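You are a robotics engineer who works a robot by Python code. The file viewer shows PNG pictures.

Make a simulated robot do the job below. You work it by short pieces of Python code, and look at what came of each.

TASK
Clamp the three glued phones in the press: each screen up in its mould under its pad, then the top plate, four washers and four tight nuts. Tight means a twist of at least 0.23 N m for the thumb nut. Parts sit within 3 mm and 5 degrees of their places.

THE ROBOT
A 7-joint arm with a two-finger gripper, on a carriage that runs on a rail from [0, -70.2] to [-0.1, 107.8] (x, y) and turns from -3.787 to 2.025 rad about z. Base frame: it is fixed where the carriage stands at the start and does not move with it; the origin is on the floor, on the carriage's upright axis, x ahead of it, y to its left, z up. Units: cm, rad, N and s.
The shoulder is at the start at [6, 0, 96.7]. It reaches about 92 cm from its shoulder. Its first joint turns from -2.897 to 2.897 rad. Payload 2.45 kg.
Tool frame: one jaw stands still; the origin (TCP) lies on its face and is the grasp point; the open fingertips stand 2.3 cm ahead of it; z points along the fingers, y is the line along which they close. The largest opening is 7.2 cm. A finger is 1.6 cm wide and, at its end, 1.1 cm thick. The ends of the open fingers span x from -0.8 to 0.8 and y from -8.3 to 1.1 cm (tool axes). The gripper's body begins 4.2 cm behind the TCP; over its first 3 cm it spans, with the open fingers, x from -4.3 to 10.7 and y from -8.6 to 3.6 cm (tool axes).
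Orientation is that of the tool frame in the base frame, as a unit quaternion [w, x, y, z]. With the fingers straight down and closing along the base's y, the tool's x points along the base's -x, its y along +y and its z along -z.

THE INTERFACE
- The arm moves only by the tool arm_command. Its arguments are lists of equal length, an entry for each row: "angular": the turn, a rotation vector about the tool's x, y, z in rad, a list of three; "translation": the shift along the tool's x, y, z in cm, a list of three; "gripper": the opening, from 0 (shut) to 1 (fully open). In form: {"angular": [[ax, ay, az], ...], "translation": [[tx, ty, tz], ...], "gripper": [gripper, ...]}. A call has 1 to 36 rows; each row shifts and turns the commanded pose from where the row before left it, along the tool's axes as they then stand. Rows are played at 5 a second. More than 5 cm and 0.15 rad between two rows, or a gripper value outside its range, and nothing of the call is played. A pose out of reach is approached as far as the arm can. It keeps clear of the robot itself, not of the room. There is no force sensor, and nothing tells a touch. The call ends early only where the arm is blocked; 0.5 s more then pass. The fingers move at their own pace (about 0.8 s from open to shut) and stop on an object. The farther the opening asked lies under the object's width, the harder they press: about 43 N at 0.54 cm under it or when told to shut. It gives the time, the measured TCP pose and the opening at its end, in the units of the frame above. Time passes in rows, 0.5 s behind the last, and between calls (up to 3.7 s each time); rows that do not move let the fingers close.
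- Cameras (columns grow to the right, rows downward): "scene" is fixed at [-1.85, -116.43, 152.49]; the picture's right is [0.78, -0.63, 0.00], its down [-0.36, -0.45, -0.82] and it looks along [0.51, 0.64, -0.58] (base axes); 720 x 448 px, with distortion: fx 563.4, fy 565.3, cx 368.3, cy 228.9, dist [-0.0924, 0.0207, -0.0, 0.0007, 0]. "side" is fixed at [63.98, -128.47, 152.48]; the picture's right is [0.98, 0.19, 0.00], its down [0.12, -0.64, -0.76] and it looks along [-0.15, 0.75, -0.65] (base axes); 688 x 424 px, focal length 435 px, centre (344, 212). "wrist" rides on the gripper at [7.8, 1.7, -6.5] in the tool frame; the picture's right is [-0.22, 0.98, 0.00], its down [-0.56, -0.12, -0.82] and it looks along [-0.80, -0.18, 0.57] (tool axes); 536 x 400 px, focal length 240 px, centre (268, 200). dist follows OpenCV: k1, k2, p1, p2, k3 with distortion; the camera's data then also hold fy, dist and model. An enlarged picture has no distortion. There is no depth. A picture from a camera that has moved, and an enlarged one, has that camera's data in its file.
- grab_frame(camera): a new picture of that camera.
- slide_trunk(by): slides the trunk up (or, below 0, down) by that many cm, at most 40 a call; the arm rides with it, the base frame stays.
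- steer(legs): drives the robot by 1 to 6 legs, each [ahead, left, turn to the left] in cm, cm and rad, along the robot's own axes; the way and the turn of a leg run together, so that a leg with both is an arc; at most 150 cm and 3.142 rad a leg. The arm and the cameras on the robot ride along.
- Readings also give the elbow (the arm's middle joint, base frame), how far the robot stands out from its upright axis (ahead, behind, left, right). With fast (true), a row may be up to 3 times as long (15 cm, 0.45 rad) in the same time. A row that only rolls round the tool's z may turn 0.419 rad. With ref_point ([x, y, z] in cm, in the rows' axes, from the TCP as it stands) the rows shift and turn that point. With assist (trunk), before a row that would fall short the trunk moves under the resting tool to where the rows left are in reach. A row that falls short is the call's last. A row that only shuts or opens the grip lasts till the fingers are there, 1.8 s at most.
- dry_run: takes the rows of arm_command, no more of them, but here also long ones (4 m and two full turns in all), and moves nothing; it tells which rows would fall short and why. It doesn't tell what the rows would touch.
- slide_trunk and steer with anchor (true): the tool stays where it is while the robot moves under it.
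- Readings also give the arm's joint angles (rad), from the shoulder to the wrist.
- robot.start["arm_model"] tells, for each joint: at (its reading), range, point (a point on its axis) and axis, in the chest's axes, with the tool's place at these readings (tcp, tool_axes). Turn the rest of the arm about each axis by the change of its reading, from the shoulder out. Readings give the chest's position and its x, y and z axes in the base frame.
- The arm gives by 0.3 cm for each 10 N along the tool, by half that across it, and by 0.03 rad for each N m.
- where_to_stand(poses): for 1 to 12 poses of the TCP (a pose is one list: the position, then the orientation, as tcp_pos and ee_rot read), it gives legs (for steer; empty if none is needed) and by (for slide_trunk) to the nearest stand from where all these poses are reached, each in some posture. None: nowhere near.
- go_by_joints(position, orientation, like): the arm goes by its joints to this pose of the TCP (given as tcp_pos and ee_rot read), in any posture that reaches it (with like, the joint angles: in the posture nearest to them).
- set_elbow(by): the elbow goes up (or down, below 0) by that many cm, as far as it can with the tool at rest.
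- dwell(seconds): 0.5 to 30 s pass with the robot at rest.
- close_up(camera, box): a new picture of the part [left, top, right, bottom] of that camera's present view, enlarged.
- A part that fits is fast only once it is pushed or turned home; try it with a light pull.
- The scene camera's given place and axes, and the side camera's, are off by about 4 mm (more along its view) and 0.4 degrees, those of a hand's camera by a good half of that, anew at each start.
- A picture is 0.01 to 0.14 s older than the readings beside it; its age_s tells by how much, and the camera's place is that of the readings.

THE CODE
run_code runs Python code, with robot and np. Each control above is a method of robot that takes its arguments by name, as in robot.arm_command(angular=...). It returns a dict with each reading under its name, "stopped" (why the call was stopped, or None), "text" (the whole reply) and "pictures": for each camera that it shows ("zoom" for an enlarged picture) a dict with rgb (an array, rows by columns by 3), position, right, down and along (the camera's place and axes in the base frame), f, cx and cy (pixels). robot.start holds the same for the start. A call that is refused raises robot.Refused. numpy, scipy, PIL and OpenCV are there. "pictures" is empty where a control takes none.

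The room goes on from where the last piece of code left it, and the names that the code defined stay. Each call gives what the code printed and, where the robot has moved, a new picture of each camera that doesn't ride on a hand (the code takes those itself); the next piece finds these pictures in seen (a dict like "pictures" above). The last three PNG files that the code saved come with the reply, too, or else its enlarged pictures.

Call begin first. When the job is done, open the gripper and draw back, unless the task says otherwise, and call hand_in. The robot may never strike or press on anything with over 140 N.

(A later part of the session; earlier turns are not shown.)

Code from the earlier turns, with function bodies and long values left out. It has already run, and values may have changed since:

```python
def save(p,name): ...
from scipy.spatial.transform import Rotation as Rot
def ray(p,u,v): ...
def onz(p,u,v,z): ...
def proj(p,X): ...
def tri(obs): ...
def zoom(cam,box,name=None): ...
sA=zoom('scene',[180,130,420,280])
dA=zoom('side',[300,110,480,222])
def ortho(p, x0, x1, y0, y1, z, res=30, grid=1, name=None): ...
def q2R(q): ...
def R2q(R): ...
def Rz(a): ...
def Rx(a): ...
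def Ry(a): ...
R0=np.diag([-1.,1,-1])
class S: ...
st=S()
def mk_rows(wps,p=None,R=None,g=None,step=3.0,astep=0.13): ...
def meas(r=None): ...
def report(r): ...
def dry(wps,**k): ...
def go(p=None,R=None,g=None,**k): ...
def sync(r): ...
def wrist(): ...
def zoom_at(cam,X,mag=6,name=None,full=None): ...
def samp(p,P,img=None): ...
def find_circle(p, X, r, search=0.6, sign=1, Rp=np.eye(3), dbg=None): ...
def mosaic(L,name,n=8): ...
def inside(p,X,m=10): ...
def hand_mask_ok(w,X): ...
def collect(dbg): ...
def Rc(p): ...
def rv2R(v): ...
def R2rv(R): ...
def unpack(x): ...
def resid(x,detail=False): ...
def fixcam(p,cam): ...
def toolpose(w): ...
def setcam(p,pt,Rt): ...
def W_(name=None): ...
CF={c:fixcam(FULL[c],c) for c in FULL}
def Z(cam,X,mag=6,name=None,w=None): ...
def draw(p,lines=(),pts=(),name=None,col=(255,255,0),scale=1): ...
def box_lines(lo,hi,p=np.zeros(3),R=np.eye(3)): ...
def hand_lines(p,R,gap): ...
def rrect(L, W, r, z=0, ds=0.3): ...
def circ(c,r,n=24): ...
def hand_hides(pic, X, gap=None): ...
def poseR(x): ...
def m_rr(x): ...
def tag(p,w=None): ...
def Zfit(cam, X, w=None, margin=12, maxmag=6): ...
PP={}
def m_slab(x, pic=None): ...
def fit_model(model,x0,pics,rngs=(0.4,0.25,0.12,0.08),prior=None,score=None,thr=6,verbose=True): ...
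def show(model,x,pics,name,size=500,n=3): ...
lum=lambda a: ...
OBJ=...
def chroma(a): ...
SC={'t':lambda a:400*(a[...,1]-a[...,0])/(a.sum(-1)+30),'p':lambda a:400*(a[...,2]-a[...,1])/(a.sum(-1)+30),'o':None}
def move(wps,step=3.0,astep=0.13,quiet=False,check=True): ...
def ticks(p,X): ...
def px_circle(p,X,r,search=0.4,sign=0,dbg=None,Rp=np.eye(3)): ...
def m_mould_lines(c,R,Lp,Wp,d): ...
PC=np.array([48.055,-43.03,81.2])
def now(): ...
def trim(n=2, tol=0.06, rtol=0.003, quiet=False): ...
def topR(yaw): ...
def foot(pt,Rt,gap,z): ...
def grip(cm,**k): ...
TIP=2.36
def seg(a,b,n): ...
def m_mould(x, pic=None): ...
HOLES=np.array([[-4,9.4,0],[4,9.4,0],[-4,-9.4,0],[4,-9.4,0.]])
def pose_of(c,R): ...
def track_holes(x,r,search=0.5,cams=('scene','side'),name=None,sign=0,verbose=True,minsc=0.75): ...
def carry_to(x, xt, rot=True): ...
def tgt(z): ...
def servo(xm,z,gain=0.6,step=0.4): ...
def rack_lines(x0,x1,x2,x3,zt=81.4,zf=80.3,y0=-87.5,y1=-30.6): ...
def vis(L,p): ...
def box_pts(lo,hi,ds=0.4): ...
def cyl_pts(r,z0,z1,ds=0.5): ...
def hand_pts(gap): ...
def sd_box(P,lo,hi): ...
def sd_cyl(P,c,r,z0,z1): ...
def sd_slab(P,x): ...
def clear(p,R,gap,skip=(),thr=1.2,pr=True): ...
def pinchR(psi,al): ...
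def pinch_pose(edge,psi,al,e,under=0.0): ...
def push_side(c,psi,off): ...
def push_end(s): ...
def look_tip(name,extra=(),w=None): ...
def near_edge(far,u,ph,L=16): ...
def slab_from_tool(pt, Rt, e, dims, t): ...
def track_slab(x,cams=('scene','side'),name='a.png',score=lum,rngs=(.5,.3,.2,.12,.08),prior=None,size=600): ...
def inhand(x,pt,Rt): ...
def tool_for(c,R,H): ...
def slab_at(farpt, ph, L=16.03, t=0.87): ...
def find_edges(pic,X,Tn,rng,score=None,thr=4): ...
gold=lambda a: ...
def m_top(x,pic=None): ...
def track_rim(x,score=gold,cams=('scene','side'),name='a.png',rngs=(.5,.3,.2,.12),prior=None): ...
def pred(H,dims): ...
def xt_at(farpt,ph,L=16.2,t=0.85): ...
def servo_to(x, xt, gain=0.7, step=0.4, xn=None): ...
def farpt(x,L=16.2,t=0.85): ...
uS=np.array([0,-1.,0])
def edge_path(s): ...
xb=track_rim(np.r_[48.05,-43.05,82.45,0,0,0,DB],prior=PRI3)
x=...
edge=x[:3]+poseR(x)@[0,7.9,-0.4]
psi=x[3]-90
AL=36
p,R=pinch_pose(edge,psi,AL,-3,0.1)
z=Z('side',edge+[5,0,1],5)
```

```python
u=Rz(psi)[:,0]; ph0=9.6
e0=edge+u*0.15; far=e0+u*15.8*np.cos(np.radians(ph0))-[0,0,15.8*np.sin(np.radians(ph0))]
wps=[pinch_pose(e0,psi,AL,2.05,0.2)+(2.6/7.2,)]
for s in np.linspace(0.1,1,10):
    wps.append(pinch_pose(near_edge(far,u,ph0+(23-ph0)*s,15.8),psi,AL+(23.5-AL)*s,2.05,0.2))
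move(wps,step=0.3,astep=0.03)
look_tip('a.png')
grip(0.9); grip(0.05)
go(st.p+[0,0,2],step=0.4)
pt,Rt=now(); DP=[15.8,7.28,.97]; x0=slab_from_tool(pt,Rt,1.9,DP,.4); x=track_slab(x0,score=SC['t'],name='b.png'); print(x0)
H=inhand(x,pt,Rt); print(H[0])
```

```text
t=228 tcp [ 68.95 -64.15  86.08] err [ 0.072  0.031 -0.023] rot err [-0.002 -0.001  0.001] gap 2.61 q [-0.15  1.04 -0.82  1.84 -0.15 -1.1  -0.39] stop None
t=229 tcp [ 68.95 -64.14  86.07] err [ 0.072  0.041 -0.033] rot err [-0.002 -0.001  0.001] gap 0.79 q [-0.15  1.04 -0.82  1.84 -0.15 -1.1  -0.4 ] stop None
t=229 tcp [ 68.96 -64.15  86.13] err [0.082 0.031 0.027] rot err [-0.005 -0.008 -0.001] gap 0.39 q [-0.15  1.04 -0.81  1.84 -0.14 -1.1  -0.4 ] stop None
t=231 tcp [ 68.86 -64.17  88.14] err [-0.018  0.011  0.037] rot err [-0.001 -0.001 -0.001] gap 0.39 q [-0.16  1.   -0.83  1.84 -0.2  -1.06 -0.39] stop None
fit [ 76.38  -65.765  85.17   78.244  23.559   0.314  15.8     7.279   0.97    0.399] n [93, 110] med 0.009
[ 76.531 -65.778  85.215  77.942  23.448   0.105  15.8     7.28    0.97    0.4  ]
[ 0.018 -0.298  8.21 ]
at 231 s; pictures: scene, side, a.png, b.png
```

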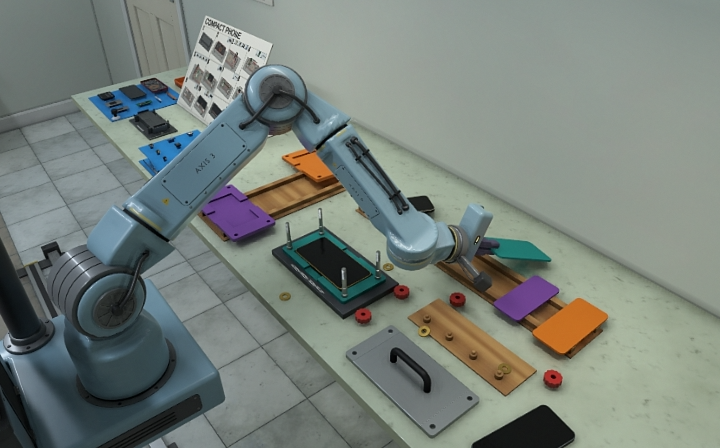

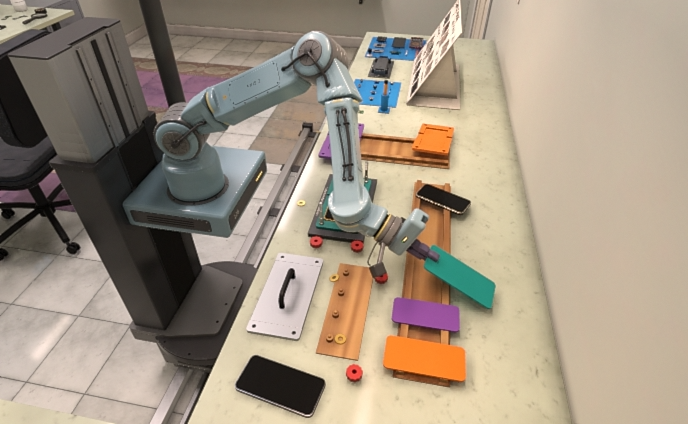

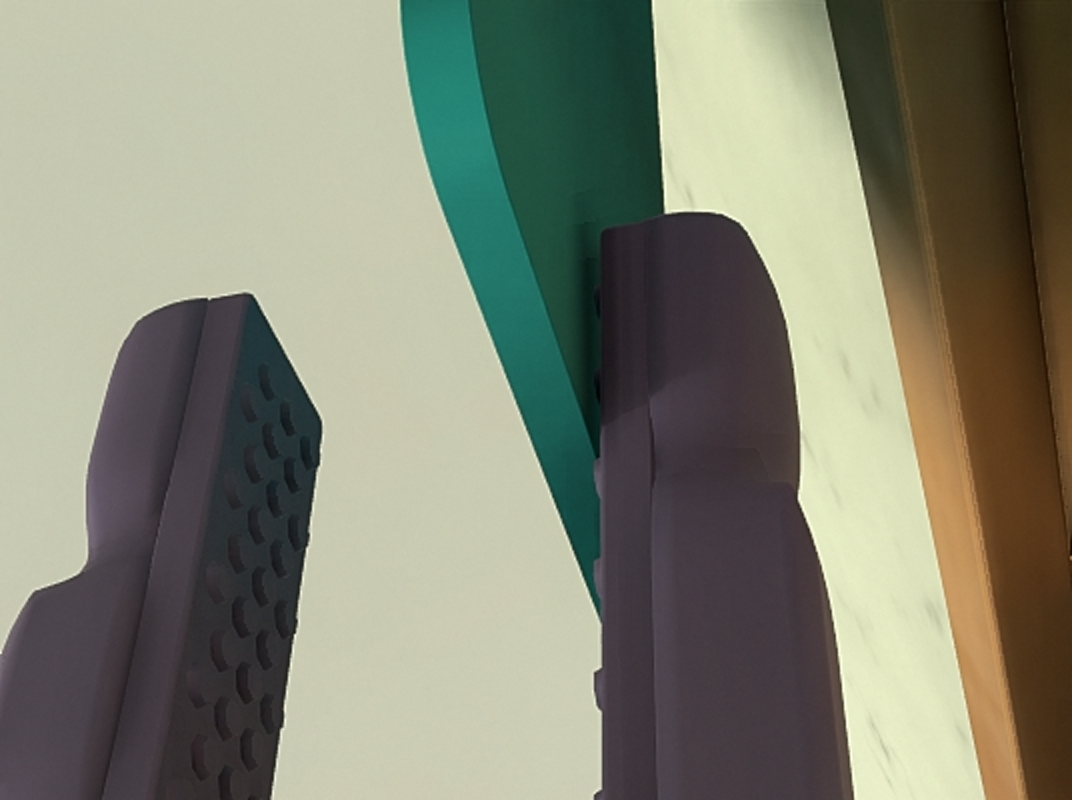

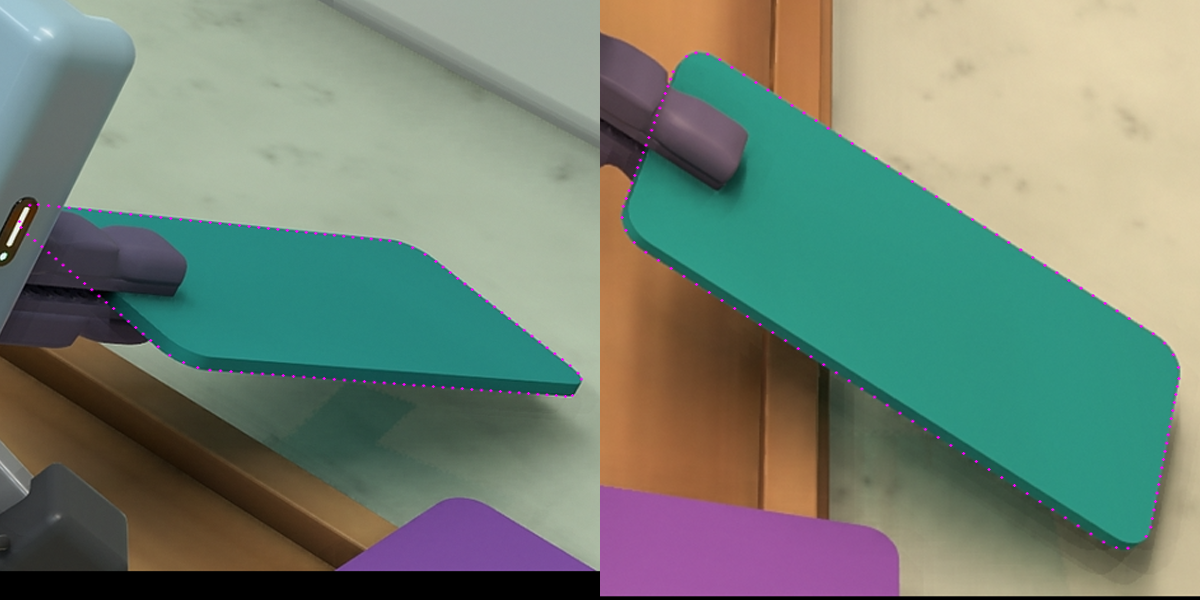

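```python
PH=17; FARP=np.array([48.05,-43.03-7.9+0.35,82.43])
pm,Rm=tool_for(*slab_at(FARP+[0,0,8],PH,15.8,.4),H)
move([(st.p+[0,0,12],None),([62,-46,101],pinchR(-45,22))],step=2,astep=0.08); print(st.last['elbow'])
move([(pm+[3,-1,4],Rz(15)@Rm)],step=2,astep=0.08); print(st.last['elbow'])
if st.last['elbow'][2]<118:
    r=robot.set_elbow(by=122-st.last['elbow'][2]); st.last=r; print(r['elbow'])
move([(pm+[0,0,2],Rm),(pm,Rm)],step=1.5,astep=0.08); print(st.last['elbow'])
xp=track_slab(pred(H,DP+[.4]),score=None,rngs=(.3,.2,.12,.08)); print(pred(H,DP+[.4]))
```

```text
t=234 tcp [ 61.96 -46.06 101.03] err [-0.04 -0.06  0.03] rot err [-0.004  0.003  0.007] gap 0.39 q [-1.03  0.97 -1.37  2.02 -0.08 -0.06 -0.41] stop None
[27.12, -13.77, 118.88]
t=236 tcp [ 50.93 -36.02  99.27] err [-0.18   0.18   0.048] rot err [ 0.001 -0.003  0.004] gap 0.39 q [-1.36  1.3  -1.55  1.99 -0.15  0.81 -0.36] stop None
[17.71, -3.54, 107.66]
[19.81, -12.26, 121.96]
t=240 tcp [ 47.97 -35.23  95.2 ] err [-0.14  -0.03  -0.022] rot err [-0.001 -0.     0.007] gap 0.39 q [-1.18  0.94 -1.    1.94 -0.88  1.28  0.26] stop None
[21.93, -11.02, 118.96]
fit [ 48.01  -43.038  93.106   0.267  16.858  -0.345  15.8     7.281   0.969   0.4  ] n [113, 116] med 0.0086
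[ 48.015 -43.139  93.117   0.415  16.903   0.01   15.8     7.28    0.97    0.4  ]
at 240 s; pictures: scene, side, a.png
```

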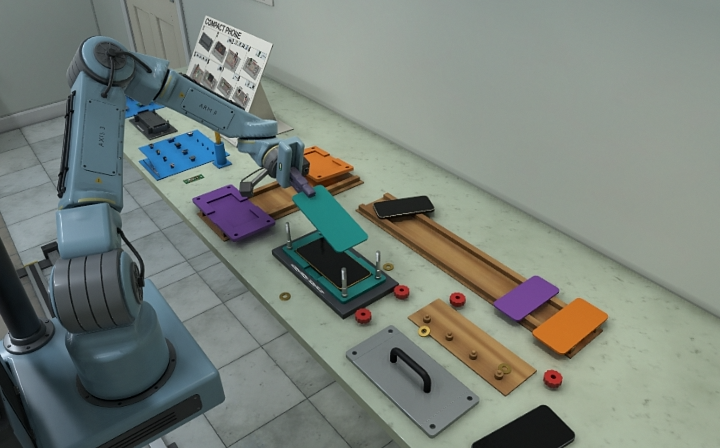

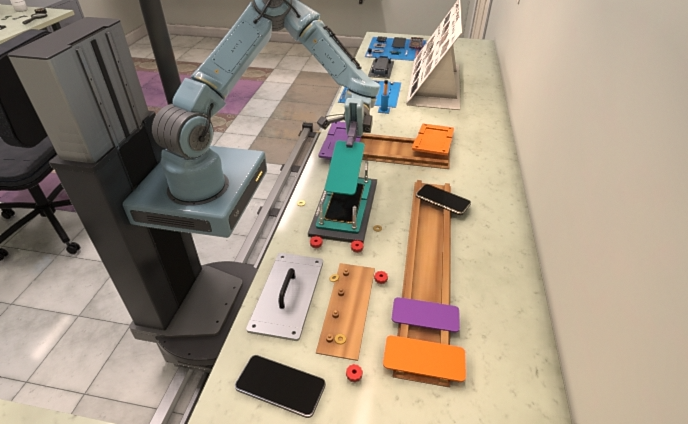

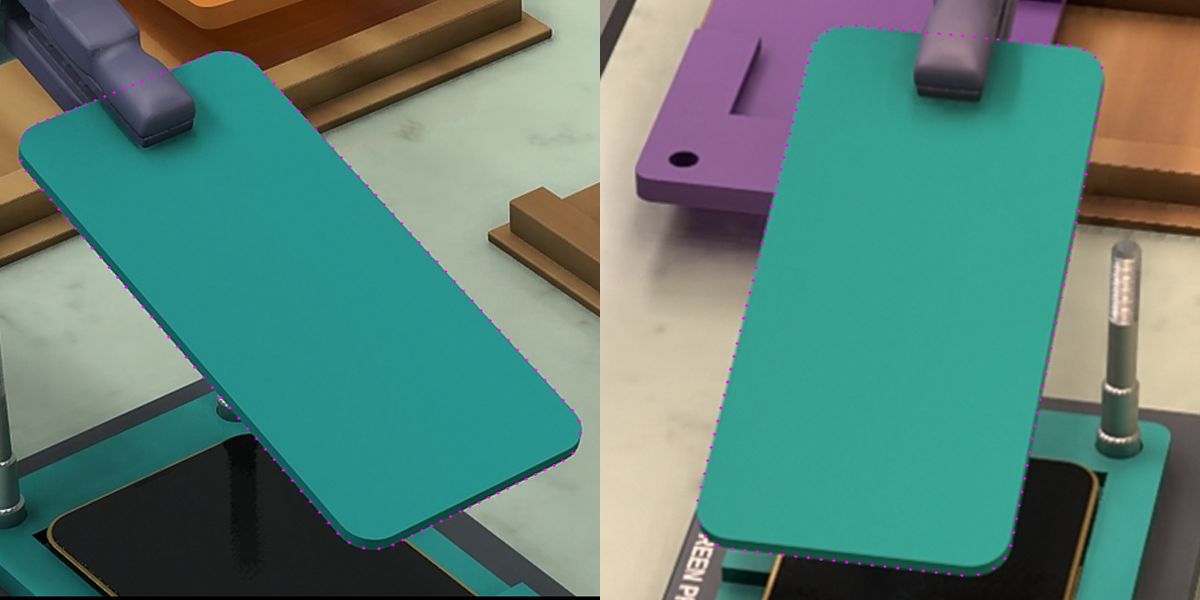

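```python
xn=xt_at(FARP+[0,0,8],PH,15.8,.4)
for dz in(4,2,0.8,0.3):
    xo=xn; xn=xt_at(FARP+[0,0,dz],PH,15.8,.4); servo_to(xp,xn,xn=xo,step=0.6 if dz>1 else 0.25); xp=track_slab(np.r_[xn,DP,.4],score=None,rngs=(.25,.15,.1,.08)); print(xp[:6]-xn,'far',farpt(xp,15.8,.4)-FARP)
```

```text
t=242 tcp [ 48.05 -35.24  91.11] err [-0.113  0.037 -0.137] rot err [-0.003 -0.     0.001] gap 0.39 q [-1.14  1.01 -0.94  1.94 -0.83  1.24  0.32] stop None
fit [ 48.119 -43.033  89.117  -0.175  16.999  -0.358  15.801   7.282   0.969   0.401] n [113, 115] med 0.0011
[ 0.069  0.109 -0.005 -0.175 -0.001 -0.358] far [0.049 0.109 3.995]
t=243 tcp [ 48.09 -35.38  89.16] err [-0.006 -0.027 -0.091] rot err [-0.006 -0.001 -0.005] gap 0.39 q [-1.13  1.04 -0.92  1.94 -0.81  1.21  0.36] stop None
fit [ 47.946 -43.02   87.163  -0.854  15.427   0.107  15.798   7.281   0.97    0.399] n [110, 111] med 0.0143
[-0.104  0.122  0.041 -0.854 -1.573  0.107] far [-0.217  0.052  2.246]
t=244 tcp [ 48.16 -35.53  88.14] err [ 0.071 -0.05  -0.03 ] rot err [-0.005 -0.004  0.003] gap 0.39 q [-1.12  1.05 -0.9   1.95 -0.8   1.16  0.39] stop None
fit [ 48.237 -43.186  85.92    0.507  16.928  -0.397  15.798   7.281   0.97    0.399] n [110, 114] med 0.0172
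[ 0.187 -0.044 -0.002  0.507 -0.072 -0.397] far [ 0.255 -0.047  0.807]
t=245 tcp [ 47.96 -35.48  87.61] err [-0.046 -0.029 -0.068] rot err [-0.003  0.003 -0.   ] gap 0.39 q [-1.11  1.06 -0.89  1.95 -0.79  1.17  0.38] stop None
fit [ 47.988 -43.105  85.4    -0.234  17.119   0.383  15.798   7.28    0.97    0.399] n [111, 114] med 0.0165
[-0.062  0.037 -0.022 -0.234  0.119  0.383] far [-0.095  0.043  0.262]
at 245 s; pictures: scene, side, a.png
```

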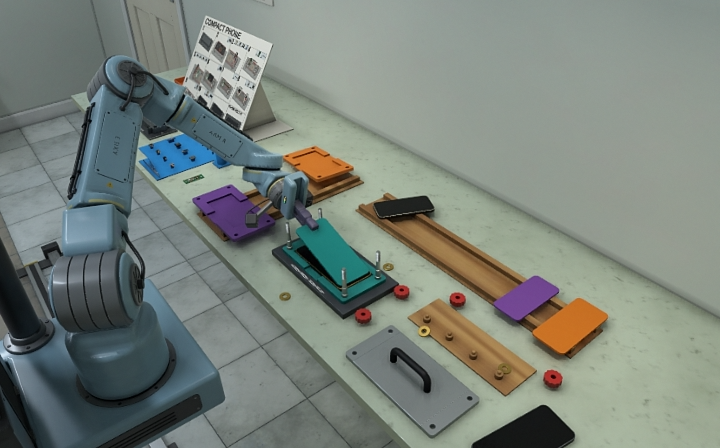

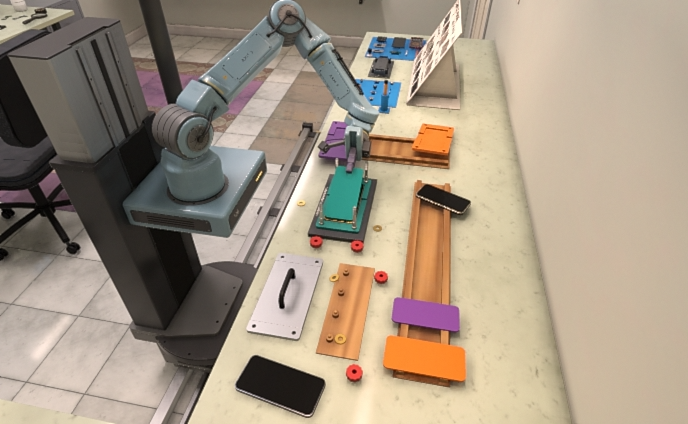

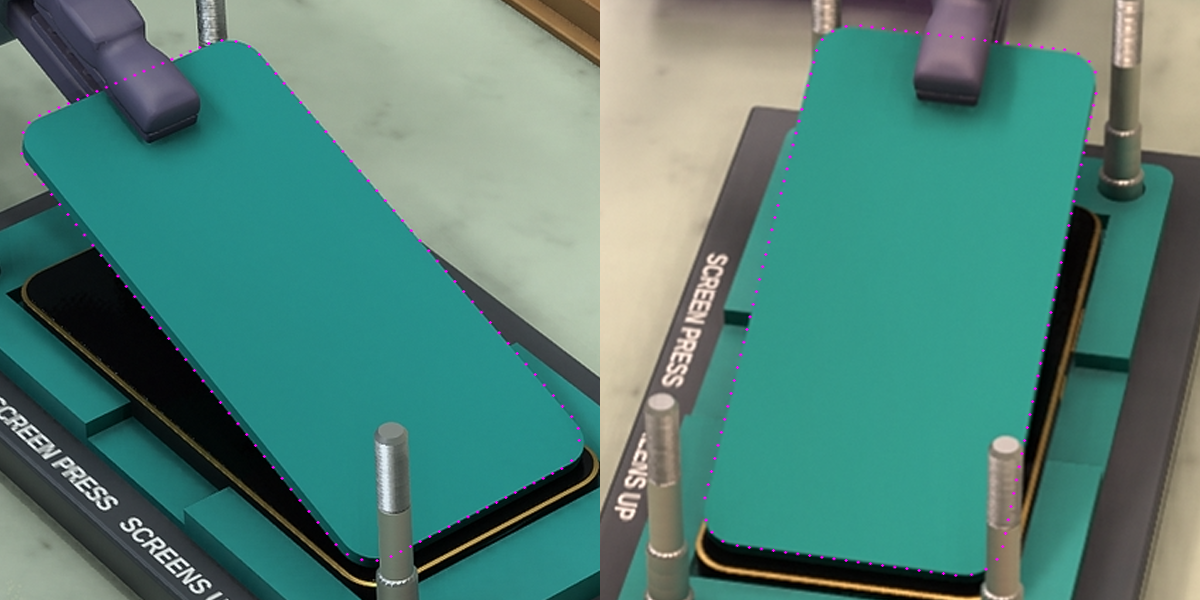

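```python
xq=pred(H,DP+[.4]); print(xq,farpt(xq,15.8,.4)-FARP)
for sc in(None,lum,SC['t']):
    xx=track_slab(xq,score=sc,rngs=(.3,.2,.15,.1,.08),name='a.png' if sc is None else ('b.png' if sc is lum else None)); print(farpt(xx,15.8,.4)-FARP)
Z('side',FARP,8,name='c.png')
```

```text
[ 47.951 -43.346  85.391   0.243  18.073   0.85   15.8     7.28    0.97    0.4  ] [-0.073 -0.152  0.13 ]
fit [ 48.008 -43.586  85.366  -0.318  20.121   0.153  15.801   7.281   0.97    0.401] n [102, 116] med 0.0174
[-0.083 -0.287 -0.157]
fit [ 48.041 -43.396  85.192   1.054  19.809  -0.26   15.801   7.28    0.97    0.401] n [108, 80] med 0.0176
[ 0.127 -0.111 -0.292]
fit [ 47.975 -43.205  85.313  -0.091  18.023   0.091  15.8     7.282   0.97    0.401] n [109, 111] med 0.0106
[-0.087 -0.014  0.058]
at 245 s; pictures: a.png, b.png, c.png
```

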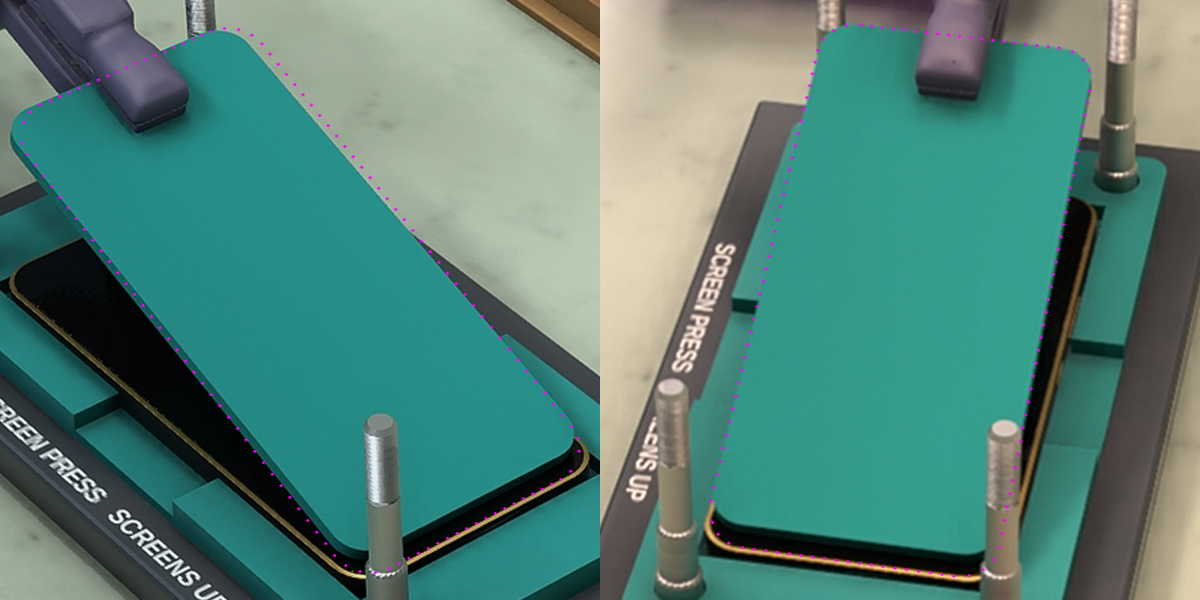

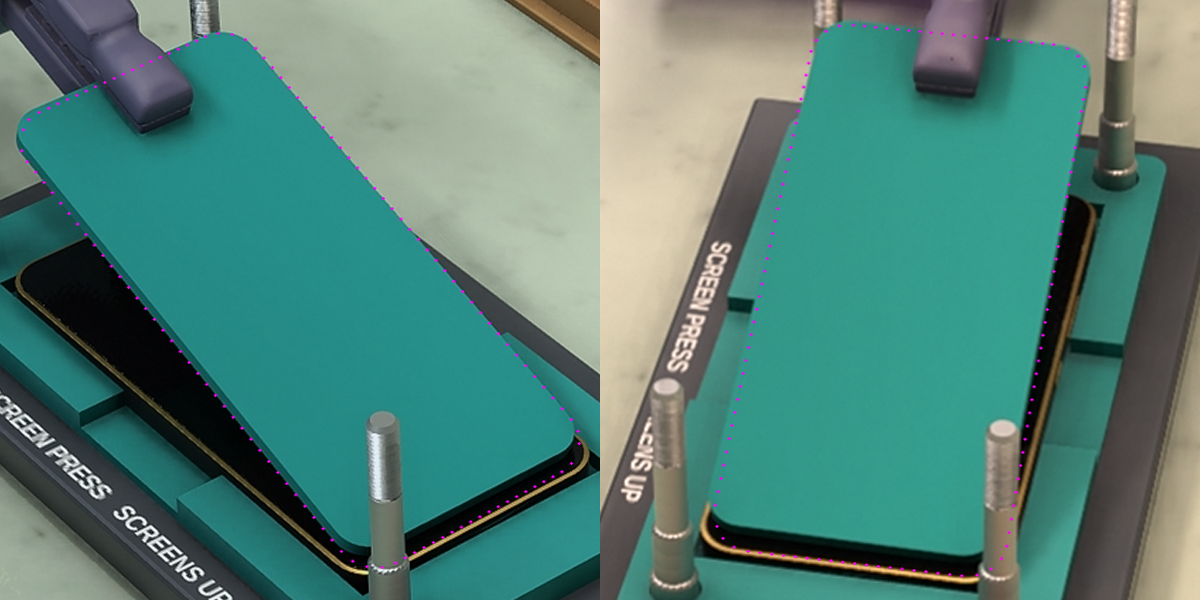

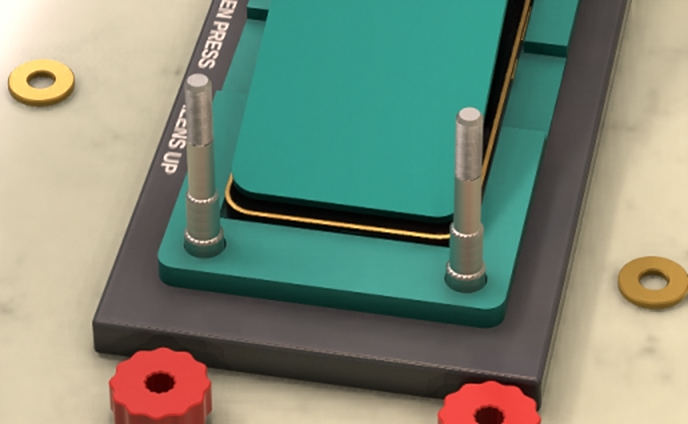

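```python
go(st.p+[0.08,0,-0.1],step=0.15)
grip(0.8); grip(5.0)
xp=track_slab(xx,score=SC['t'],rngs=(.3,.2,.15,.1,.08),name=None); far=farpt(xp,15.8,.4); print('far',far-FARP)
pt,Rt=now(); En=xp[:3]+poseR(xp)@[0,7.9,-0.4]; et=Rt.T@(En-pt); print('edge in tool',et)
ph0=xp[4]; E0=st.p+st.R@[0,0,et[2]]; R_s=st.R.copy(); wps=[]; PH1=8.0
for s in np.linspace(0.05,1,20):
    R=Rx(22*s)@R_s; d=near_edge(far,uS,ph0+(PH1-ph0)*s,15.8)-near_edge(far,uS,ph0,15.8); wps.append((E0+d-R@[0,0,et[2]],R))
for wp in wps[3::4]: clear(wp[0],wp[1],5,skip=('pad_t',),thr=2.2)
move(wps[:14],step=0.3,astep=0.04)
ph=ph0+(PH1-ph0)*0.7; xp[4]=ph; xp[:3]=slab_at(far,ph,15.8,.4)[0]; xp=track_slab(xp,score=SC['t'],rngs=(.3,.2,.15,.1,.08)); print('far',farpt(xp,15.8,.4)-FARP); look_tip('b.png')
```

```text
t=245 tcp [ 48.15 -35.49  87.53] err [ 0.064 -0.039 -0.048] rot err [-0.003  0.003 -0.   ] gap 0.39 q [-1.11  1.06 -0.89  1.94 -0.79  1.17  0.38] stop None
t=246 tcp [ 48.14 -35.49  87.53] err [ 0.054 -0.039 -0.048] rot err [-0.003  0.003 -0.   ] gap 0.82 q [-1.11  1.06 -0.89  1.94 -0.79  1.17  0.38] stop None
t=247 tcp [ 48.14 -35.49  87.52] err [ 0.054 -0.039 -0.058] rot err [-0.003  0.003 -0.   ] gap 4.9 q [-1.11  1.06 -0.89  1.94 -0.79  1.17  0.38] stop None
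fit [ 48.117 -43.215  85.304  -0.003  18.437  -0.581  15.801   7.285   0.97    0.402] n [120, 121] med 0.0099
far [ 0.071 -0.003 -0.004]
edge in tool [0.009 0.099 0.168]
[]
[(2.14, 'fixed', 'stack'), (2.19, 'fixed', 'big')]
[(1.51, 'fixed', 'stack'), (1.56, 'fixed', 'big'), (2.15, 'bbox', 'posts'), (2.17, 'body', 'posts')]
[(0.85, 'fixed', 'stack'), (0.9, 'fixed', 'big'), (1.83, 'bbox', 'posts'), (1.95, 'body', 'posts'), (2.1, 'fixed', 'base')]
[(0.19, 'fixed', 'stack'), (0.24, 'fixed', 'big'), (1.41, 'bbox', 'posts'), (1.44, 'fixed', 'base'), (1.73, 'body', 'posts')]
t=250 tcp [ 47.99 -34.98  85.73] err [-0.096 -0.023  0.058] rot err [-0.002  0.002  0.002] gap 4.96 q [-1.03  0.93 -0.79  1.98 -0.67  1.01  0.39] stop None
fit [ 48.138 -43.244  84.258   0.315  10.34   -0.671  15.801   7.29    0.969   0.404] n [108, 111] med 0.0151
far [ 0.135 -0.364  0.016]
at 250 s; pictures: scene, side, a.png, b.png
```

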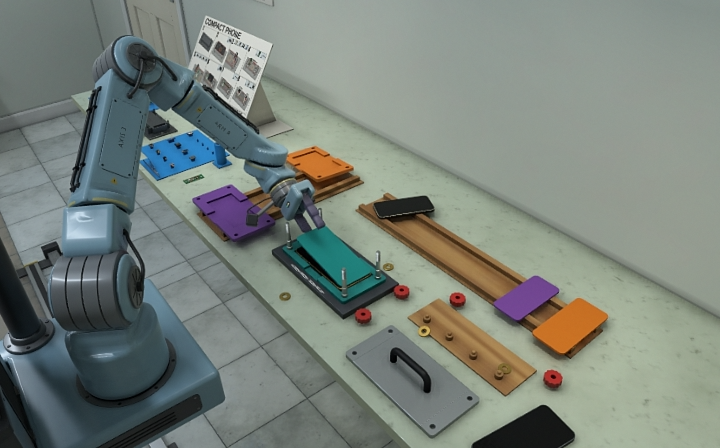

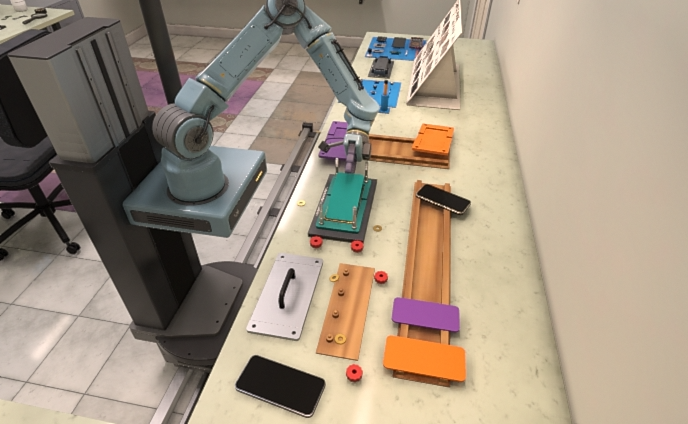

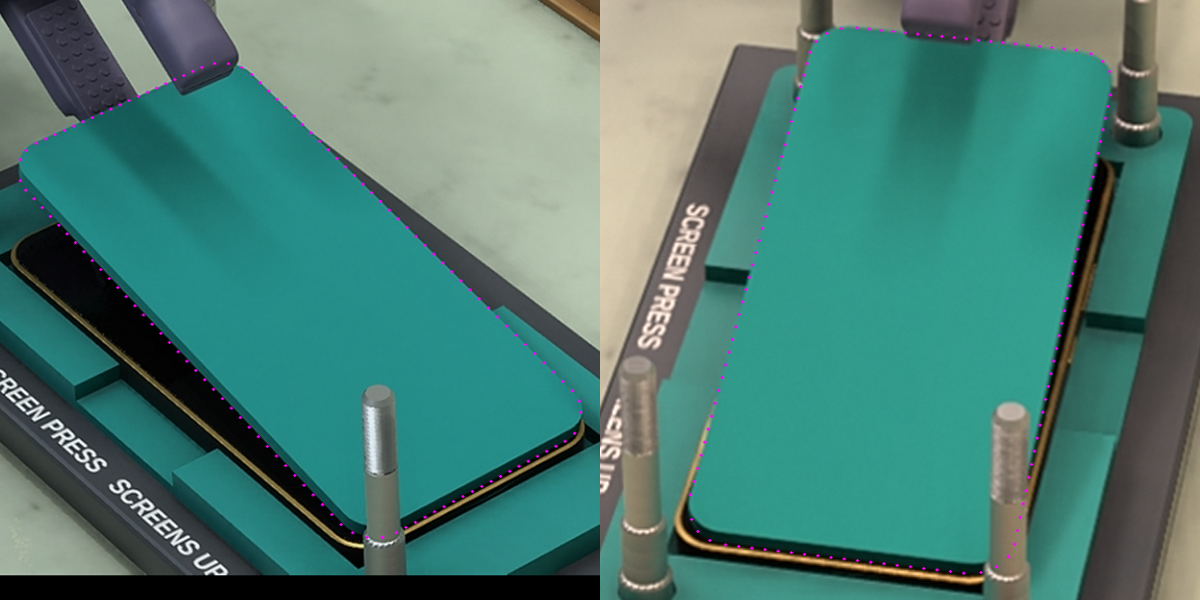

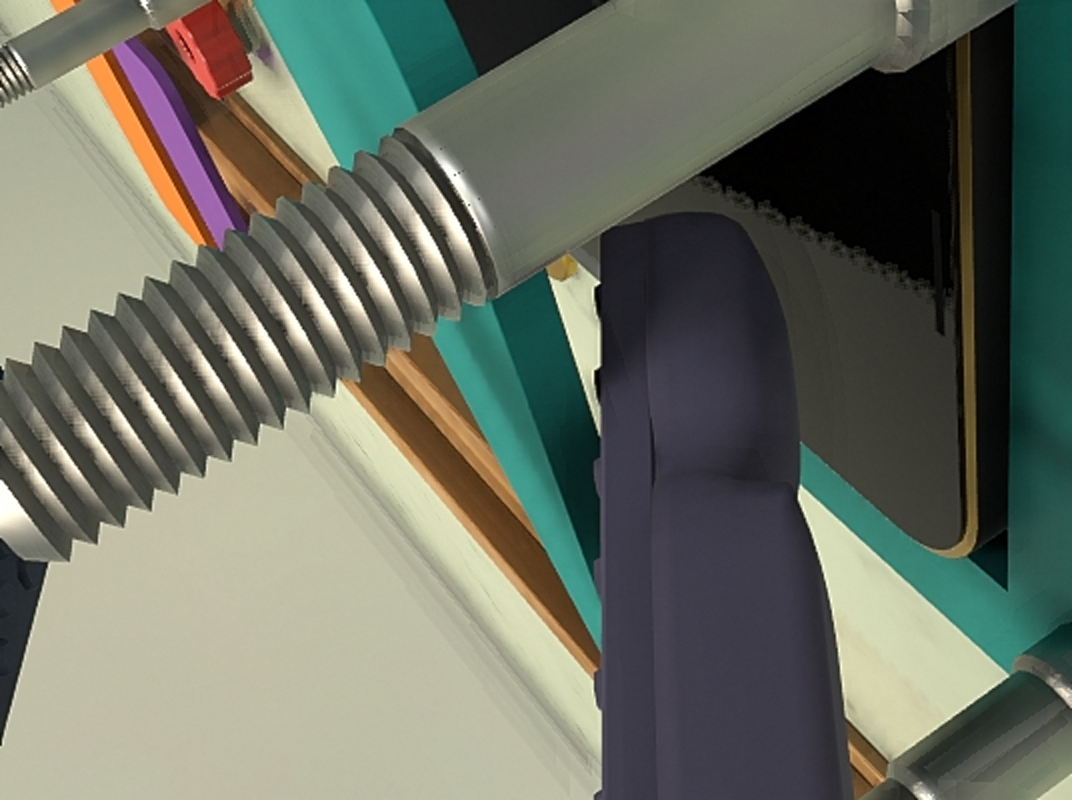

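```python
pt,Rt=now(); tip=pt+Rt@[0,0,2.33]; print(tip)
d1=np.array([0,-35.45-tip[1],83.5-tip[2]]); d2=np.array([0,-34.6-tip[1],83.25-tip[2]])
for d in(d1*0.5,d1,(d1+d2)/2,d2): print([c for c in clear(pt+d,Rt,5,skip=('pad_t','stack'),thr=1.5,pr=False)])
p0=st.p.copy()
go(p0+d1*0.6,step=0.12)
ph=6; xp[4]=ph; xp[:3]=slab_at(farpt(xp,15.8,.4)*0+FARP+[0.1,-0.36,0],ph,15.8,.4)[0]; xp=track_slab(xp,score=SC['t'],rngs=(.4,.3,.2,.15,.1,.08)); print('far',farpt(xp,15.8,.4)-FARP); look_tip('b.png')
```

```text
[ 48.027 -36.915  84.408]
[(0.8, 'fixed', 'big')]
[(0.35, 'fixed', 'big')]
[(0.51, 'fixed', 'big'), (1.42, 'fixed', 'base')]
[(0.79, 'fixed', 'big'), (1.29, 'fixed', 'base')]
t=252 tcp [ 48.04 -34.14  85.29] err [-0.046 -0.062  0.163] rot err [-0.004  0.001  0.   ] gap 4.96 q [-1.03  0.94 -0.78  1.96 -0.66  1.03  0.39] stop None
fit [ 48.142 -43.171  83.817   0.383   7.109  -1.167  15.801   7.295   0.969   0.406] n [118, 116] med 0.0127
far [ 0.153 -0.38   0.012]
at 252 s; pictures: scene, side, a.png, b.png
```

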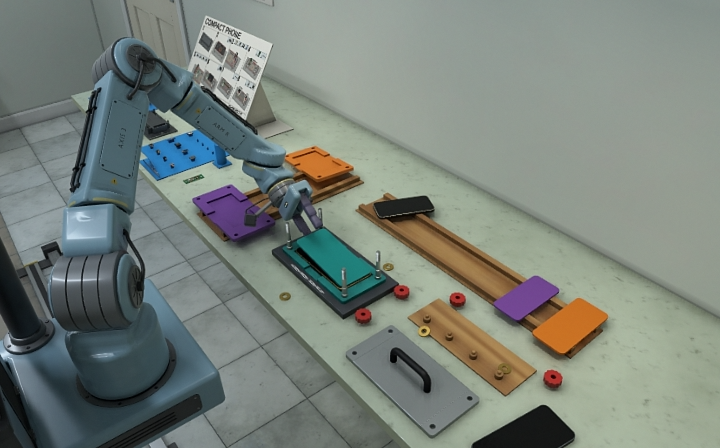

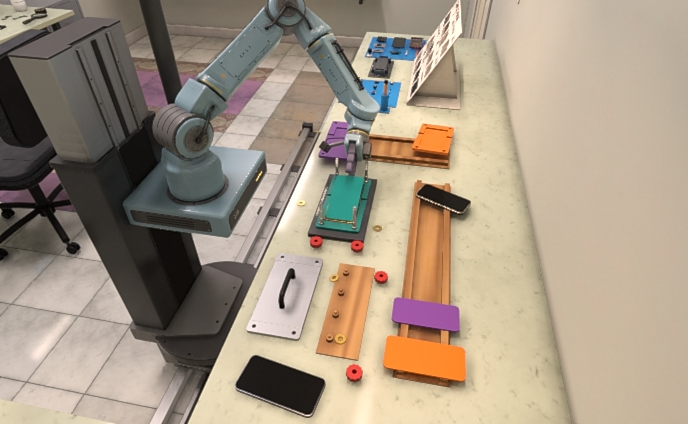

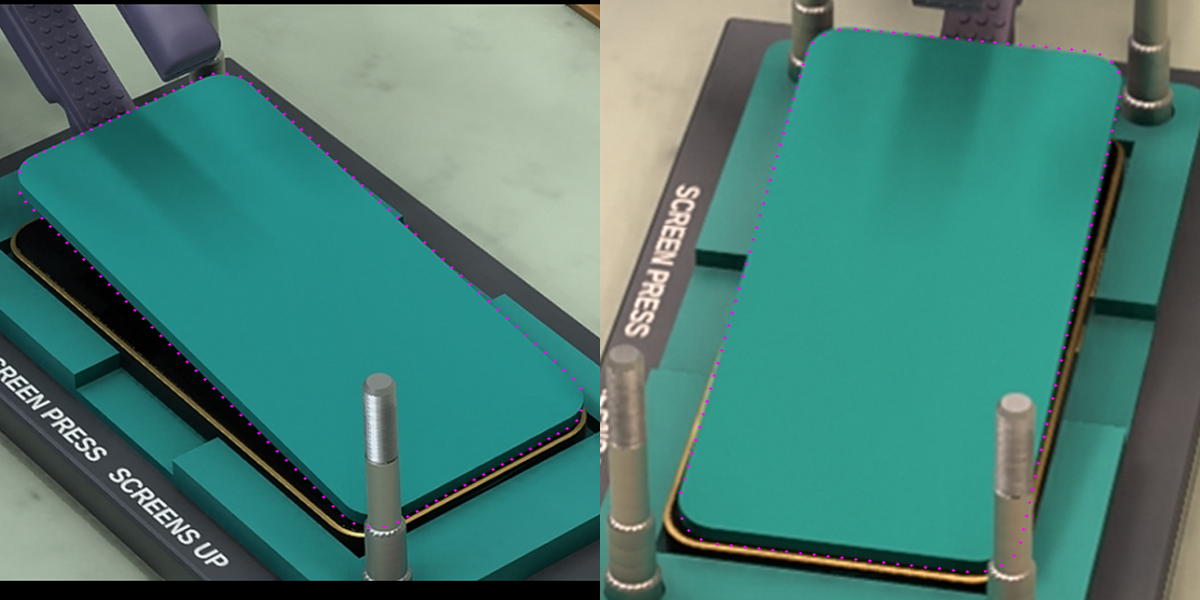

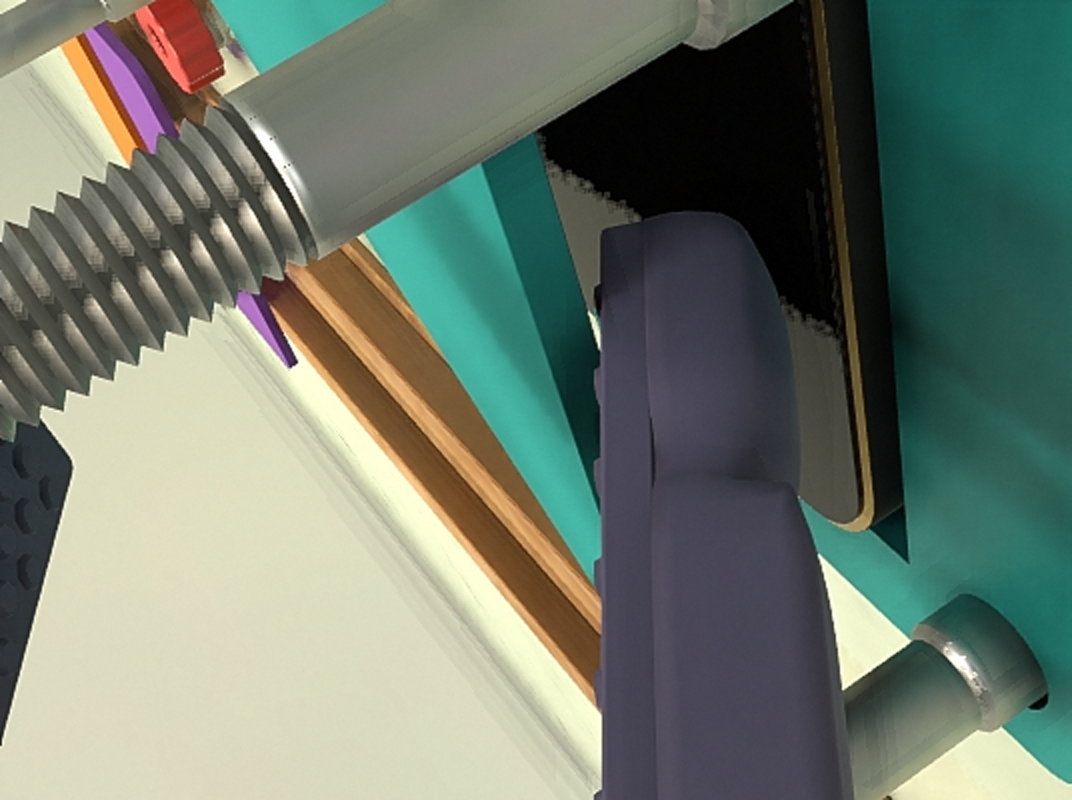

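```python
go(p0+d1,step=0.1); go(p0+d2,step=0.08); go(st.p+[0,0.7,0.7],step=0.3); go(st.p+[0,2,8],step=1.5)
def top_view(zplane,name='a.png',pos=(43,-40.5,96),tilt=22):
    go(list(pos),R0@Ry(tilt),g=1,step=2.5); w=W_()
    X=np.array([[PC[0]+a,PC[1]+b,zplane] for a in(-5.5,5.5) for b in(-10.8,10.8)]); z=Zfit('wrist',X,w,margin=2)
    ortho(z,PC[0]-6.5,PC[0]+6.5,PC[1]-11.5,PC[1]+11.5,zplane,res=40,grid=0,name=name); return z
go([47,-36,100],pinchR(-90,70),step=2.5)
z=top_view(82.8,pos=(49,-40.5,98),tilt=22); save(z,'b.png')
```

```text
t=253 tcp [ 47.95 -33.52  84.84] err [-0.136 -0.028  0.076] rot err [-0.004  0.001  0.   ] gap 4.96 q [-1.04  0.95 -0.77  1.95 -0.65  1.04  0.4 ] stop None
t=256 tcp [ 48.15 -32.63  84.7 ] err [0.064 0.012 0.186] rot err [-0.004  0.001  0.   ] gap 4.96 q [-1.04  0.96 -0.76  1.94 -0.65  1.06  0.39] stop None
t=257 tcp [ 48.16 -31.79  85.15] err [ 0.074  0.152 -0.064] rot err [-0.004  0.001  0.   ] gap 4.96 q [-1.06  0.95 -0.76  1.92 -0.65  1.1   0.38] stop None
t=259 tcp [ 48.1  -30.08  93.14] err [ 0.014 -0.138 -0.074] rot err [-0.004  0.004  0.001] gap 4.96 q [-1.12  0.8  -0.83  1.87 -0.75  1.3   0.23] stop None
t=260 tcp [ 47.1  -35.96 100.1 ] err [0.1  0.04 0.1 ] rot err [ 0.003 -0.001  0.006] gap 4.96 q [-0.84  0.35 -0.72  1.98 -0.45  1.12 -0.07] stop None
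t=262 tcp [ 49.01 -40.47  97.99] err [ 0.01  0.03 -0.01] rot err [0.    0.    0.002] gap 7.16 q [-0.41  0.52 -0.56  1.75 -0.26  1.6  -0.71] stop None
at 262 s; pictures: scene, side, a.png, b.png
```

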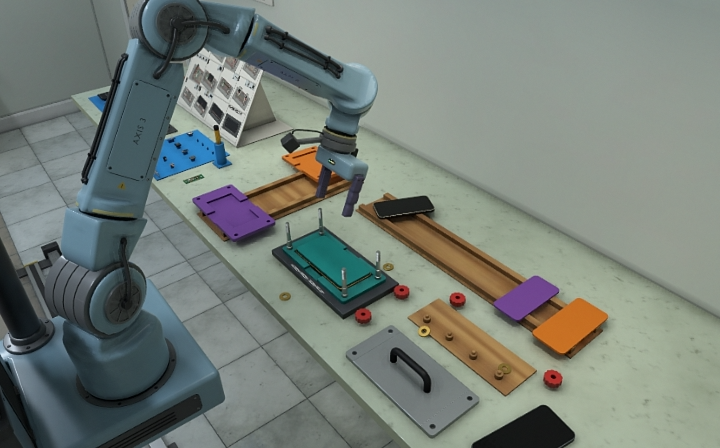

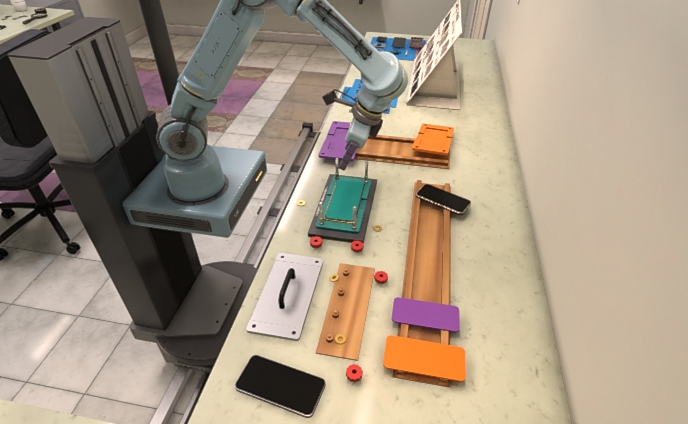

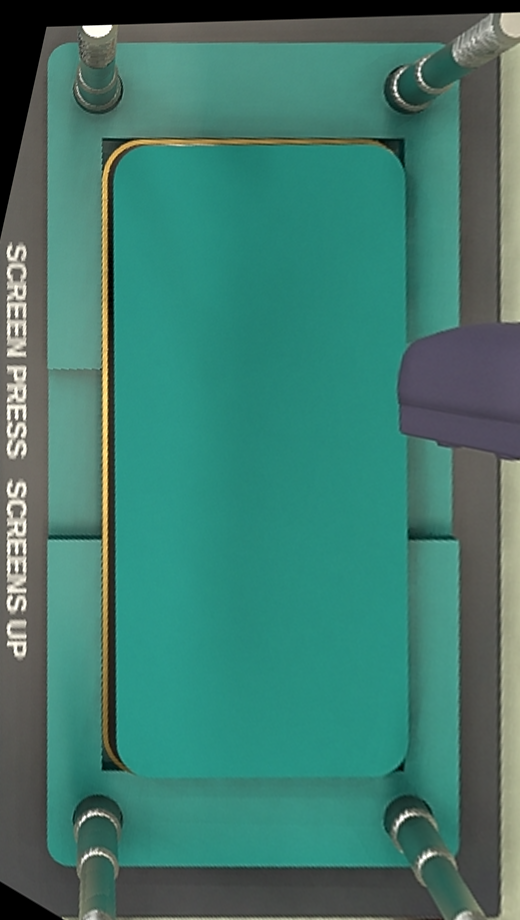

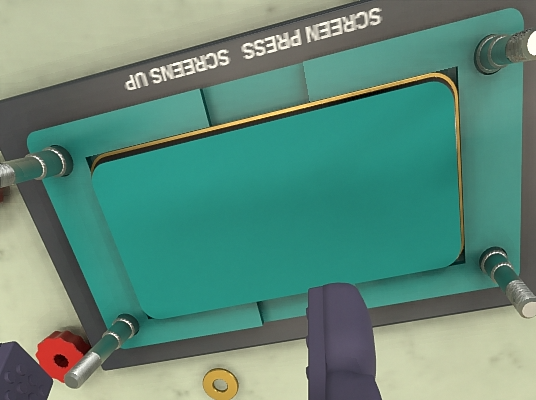

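```python
OBJ['pad_t']=np.r_[48.1,-43.08,82.82,0,0,0,DP,.4]; st.stack=82.85
print('board',tri([(CF['scene'],237,147),(CF['side'],404,104)]),tri([(CF['scene'],273,44),(CF['side'],458,38)]), onz(CF['side'],461,110,80))
P4=[tri([(fixcam(sA,'scene'),*a),(fixcam(dA,'side'),*b)])[0] for a,b in[((324,80),(479,56)),((402,56),(571,69)),((420,141),(444,139)),((503,114),(548,154))]]
P4=np.array(P4); c=P4.mean(0); Rr=Rot.align_vectors(P4-c,HOLES)[0].as_matrix(); xo_=pose_of(c,Rr); print(xo_)
xm=track_holes(xo_,0.52,name='b.png')
OBJ['mo']=np.r_[xm,21.2,10.6,14.8,7.2,.52]; X,_=m_mould(OBJ['mo']); w=W_(); PP['mo']=[Zfit(c,X,w,margin=4) for c in('scene','side')]
show(m_mould,OBJ['mo'],PP['mo'],'a.png',size=700)
```

```text
board (array([58.206, 16.114, 81.382]), [0.021, 0.021]) (array([ 73.035,  16.359, 106.176]), [0.842, 0.842]) [78.376 18.158 80.   ]
[69.433 -6.394 82.269 -6.425 -7.702 -0.669]
holes [69.46  -6.442 82.27  -6.367 -7.855 -0.853] n [(0, 'si'), (1, 'si'), (2, 'si'), (3, 'si')] max res 0.0
at 262 s; pictures: b.png, a.png
```

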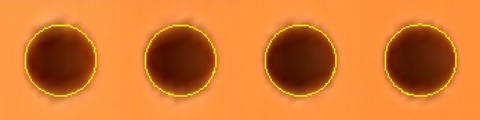

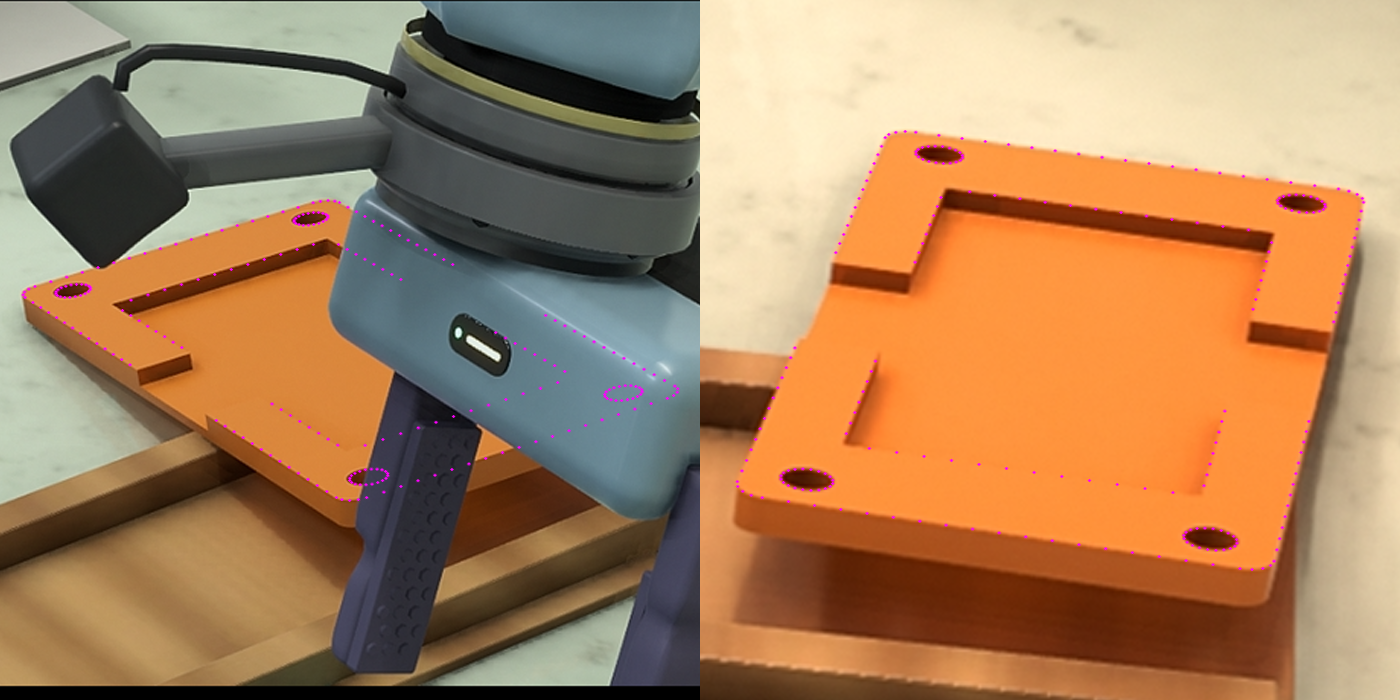

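```python
go([48,-38,100],R0,g=4.2/7.2)
def drive(dy):
    r=robot.steer(legs=[[0,dy,0]]); st.last=r; p,R=now(); st.p=p; print(r['robot x, y, heading'],r['stopped'],p); st.R=R
drive(20)
go([60,-8,97],R0); xm=track_holes(xm,0.52,name='b.png')
Rg=poseR(xm)@R0
def mould_grip(xm,gapout,up): return xm[:3]+poseR(xm)@[0,10.6+gapout,-0.45+TIP+up]
print(mould_grip(xm,0,0))
move([(mould_grip(xm,-4,6),Rg),(mould_grip(xm,0.35,4),Rg)],step=1.2); trim()
Z('side',st.p+[0,3,10],3,name='a.png'); Z('scene',st.p+[0,3,10],3,name='c.png')
```

```text
t=263 tcp [ 48.04 -37.96 100.12] err [0.04 0.04 0.12] rot err [-0.004  0.002  0.004] gap 4.16 q [-0.56  0.3  -0.6   1.97 -0.1   1.1  -0.44] stop None
[-0.3, -20.76, -0.005] None [ 47.904 -17.87  100.161]
t=267 tcp [60.03 -8.27 97.07] err [ 0.03 -0.27  0.07] rot err [ 0.002 -0.     0.002] gap 4.16 q [-0.54  0.63 -0.49  1.52 -0.03  1.26 -0.38] stop None
holes [69.464 -6.359 82.234 -6.368 -7.846 -0.891] n [(0, 'sc'), (0, 'si'), (1, 'sc'), (1, 'si'), (2, 'sc'), (2, 'si'), (3, 'sc'), (3, 'si')] max res 0.013
[70.628  4.339 82.679]
t=271 tcp [70.69  5.32 86.66] err [0.025 0.087 0.067] rot err [-0.002  0.002  0.004] gap 4.16 q [-0.57  1.18 -0.5   0.72 -0.15  1.63 -0.11] stop None
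trim 1 err [ 0.081 -0.127  0.034] rot [ 0.005 -0.001 -0.   ]
at 272 s; pictures: scene, side, b.png, a.png, c.png
```

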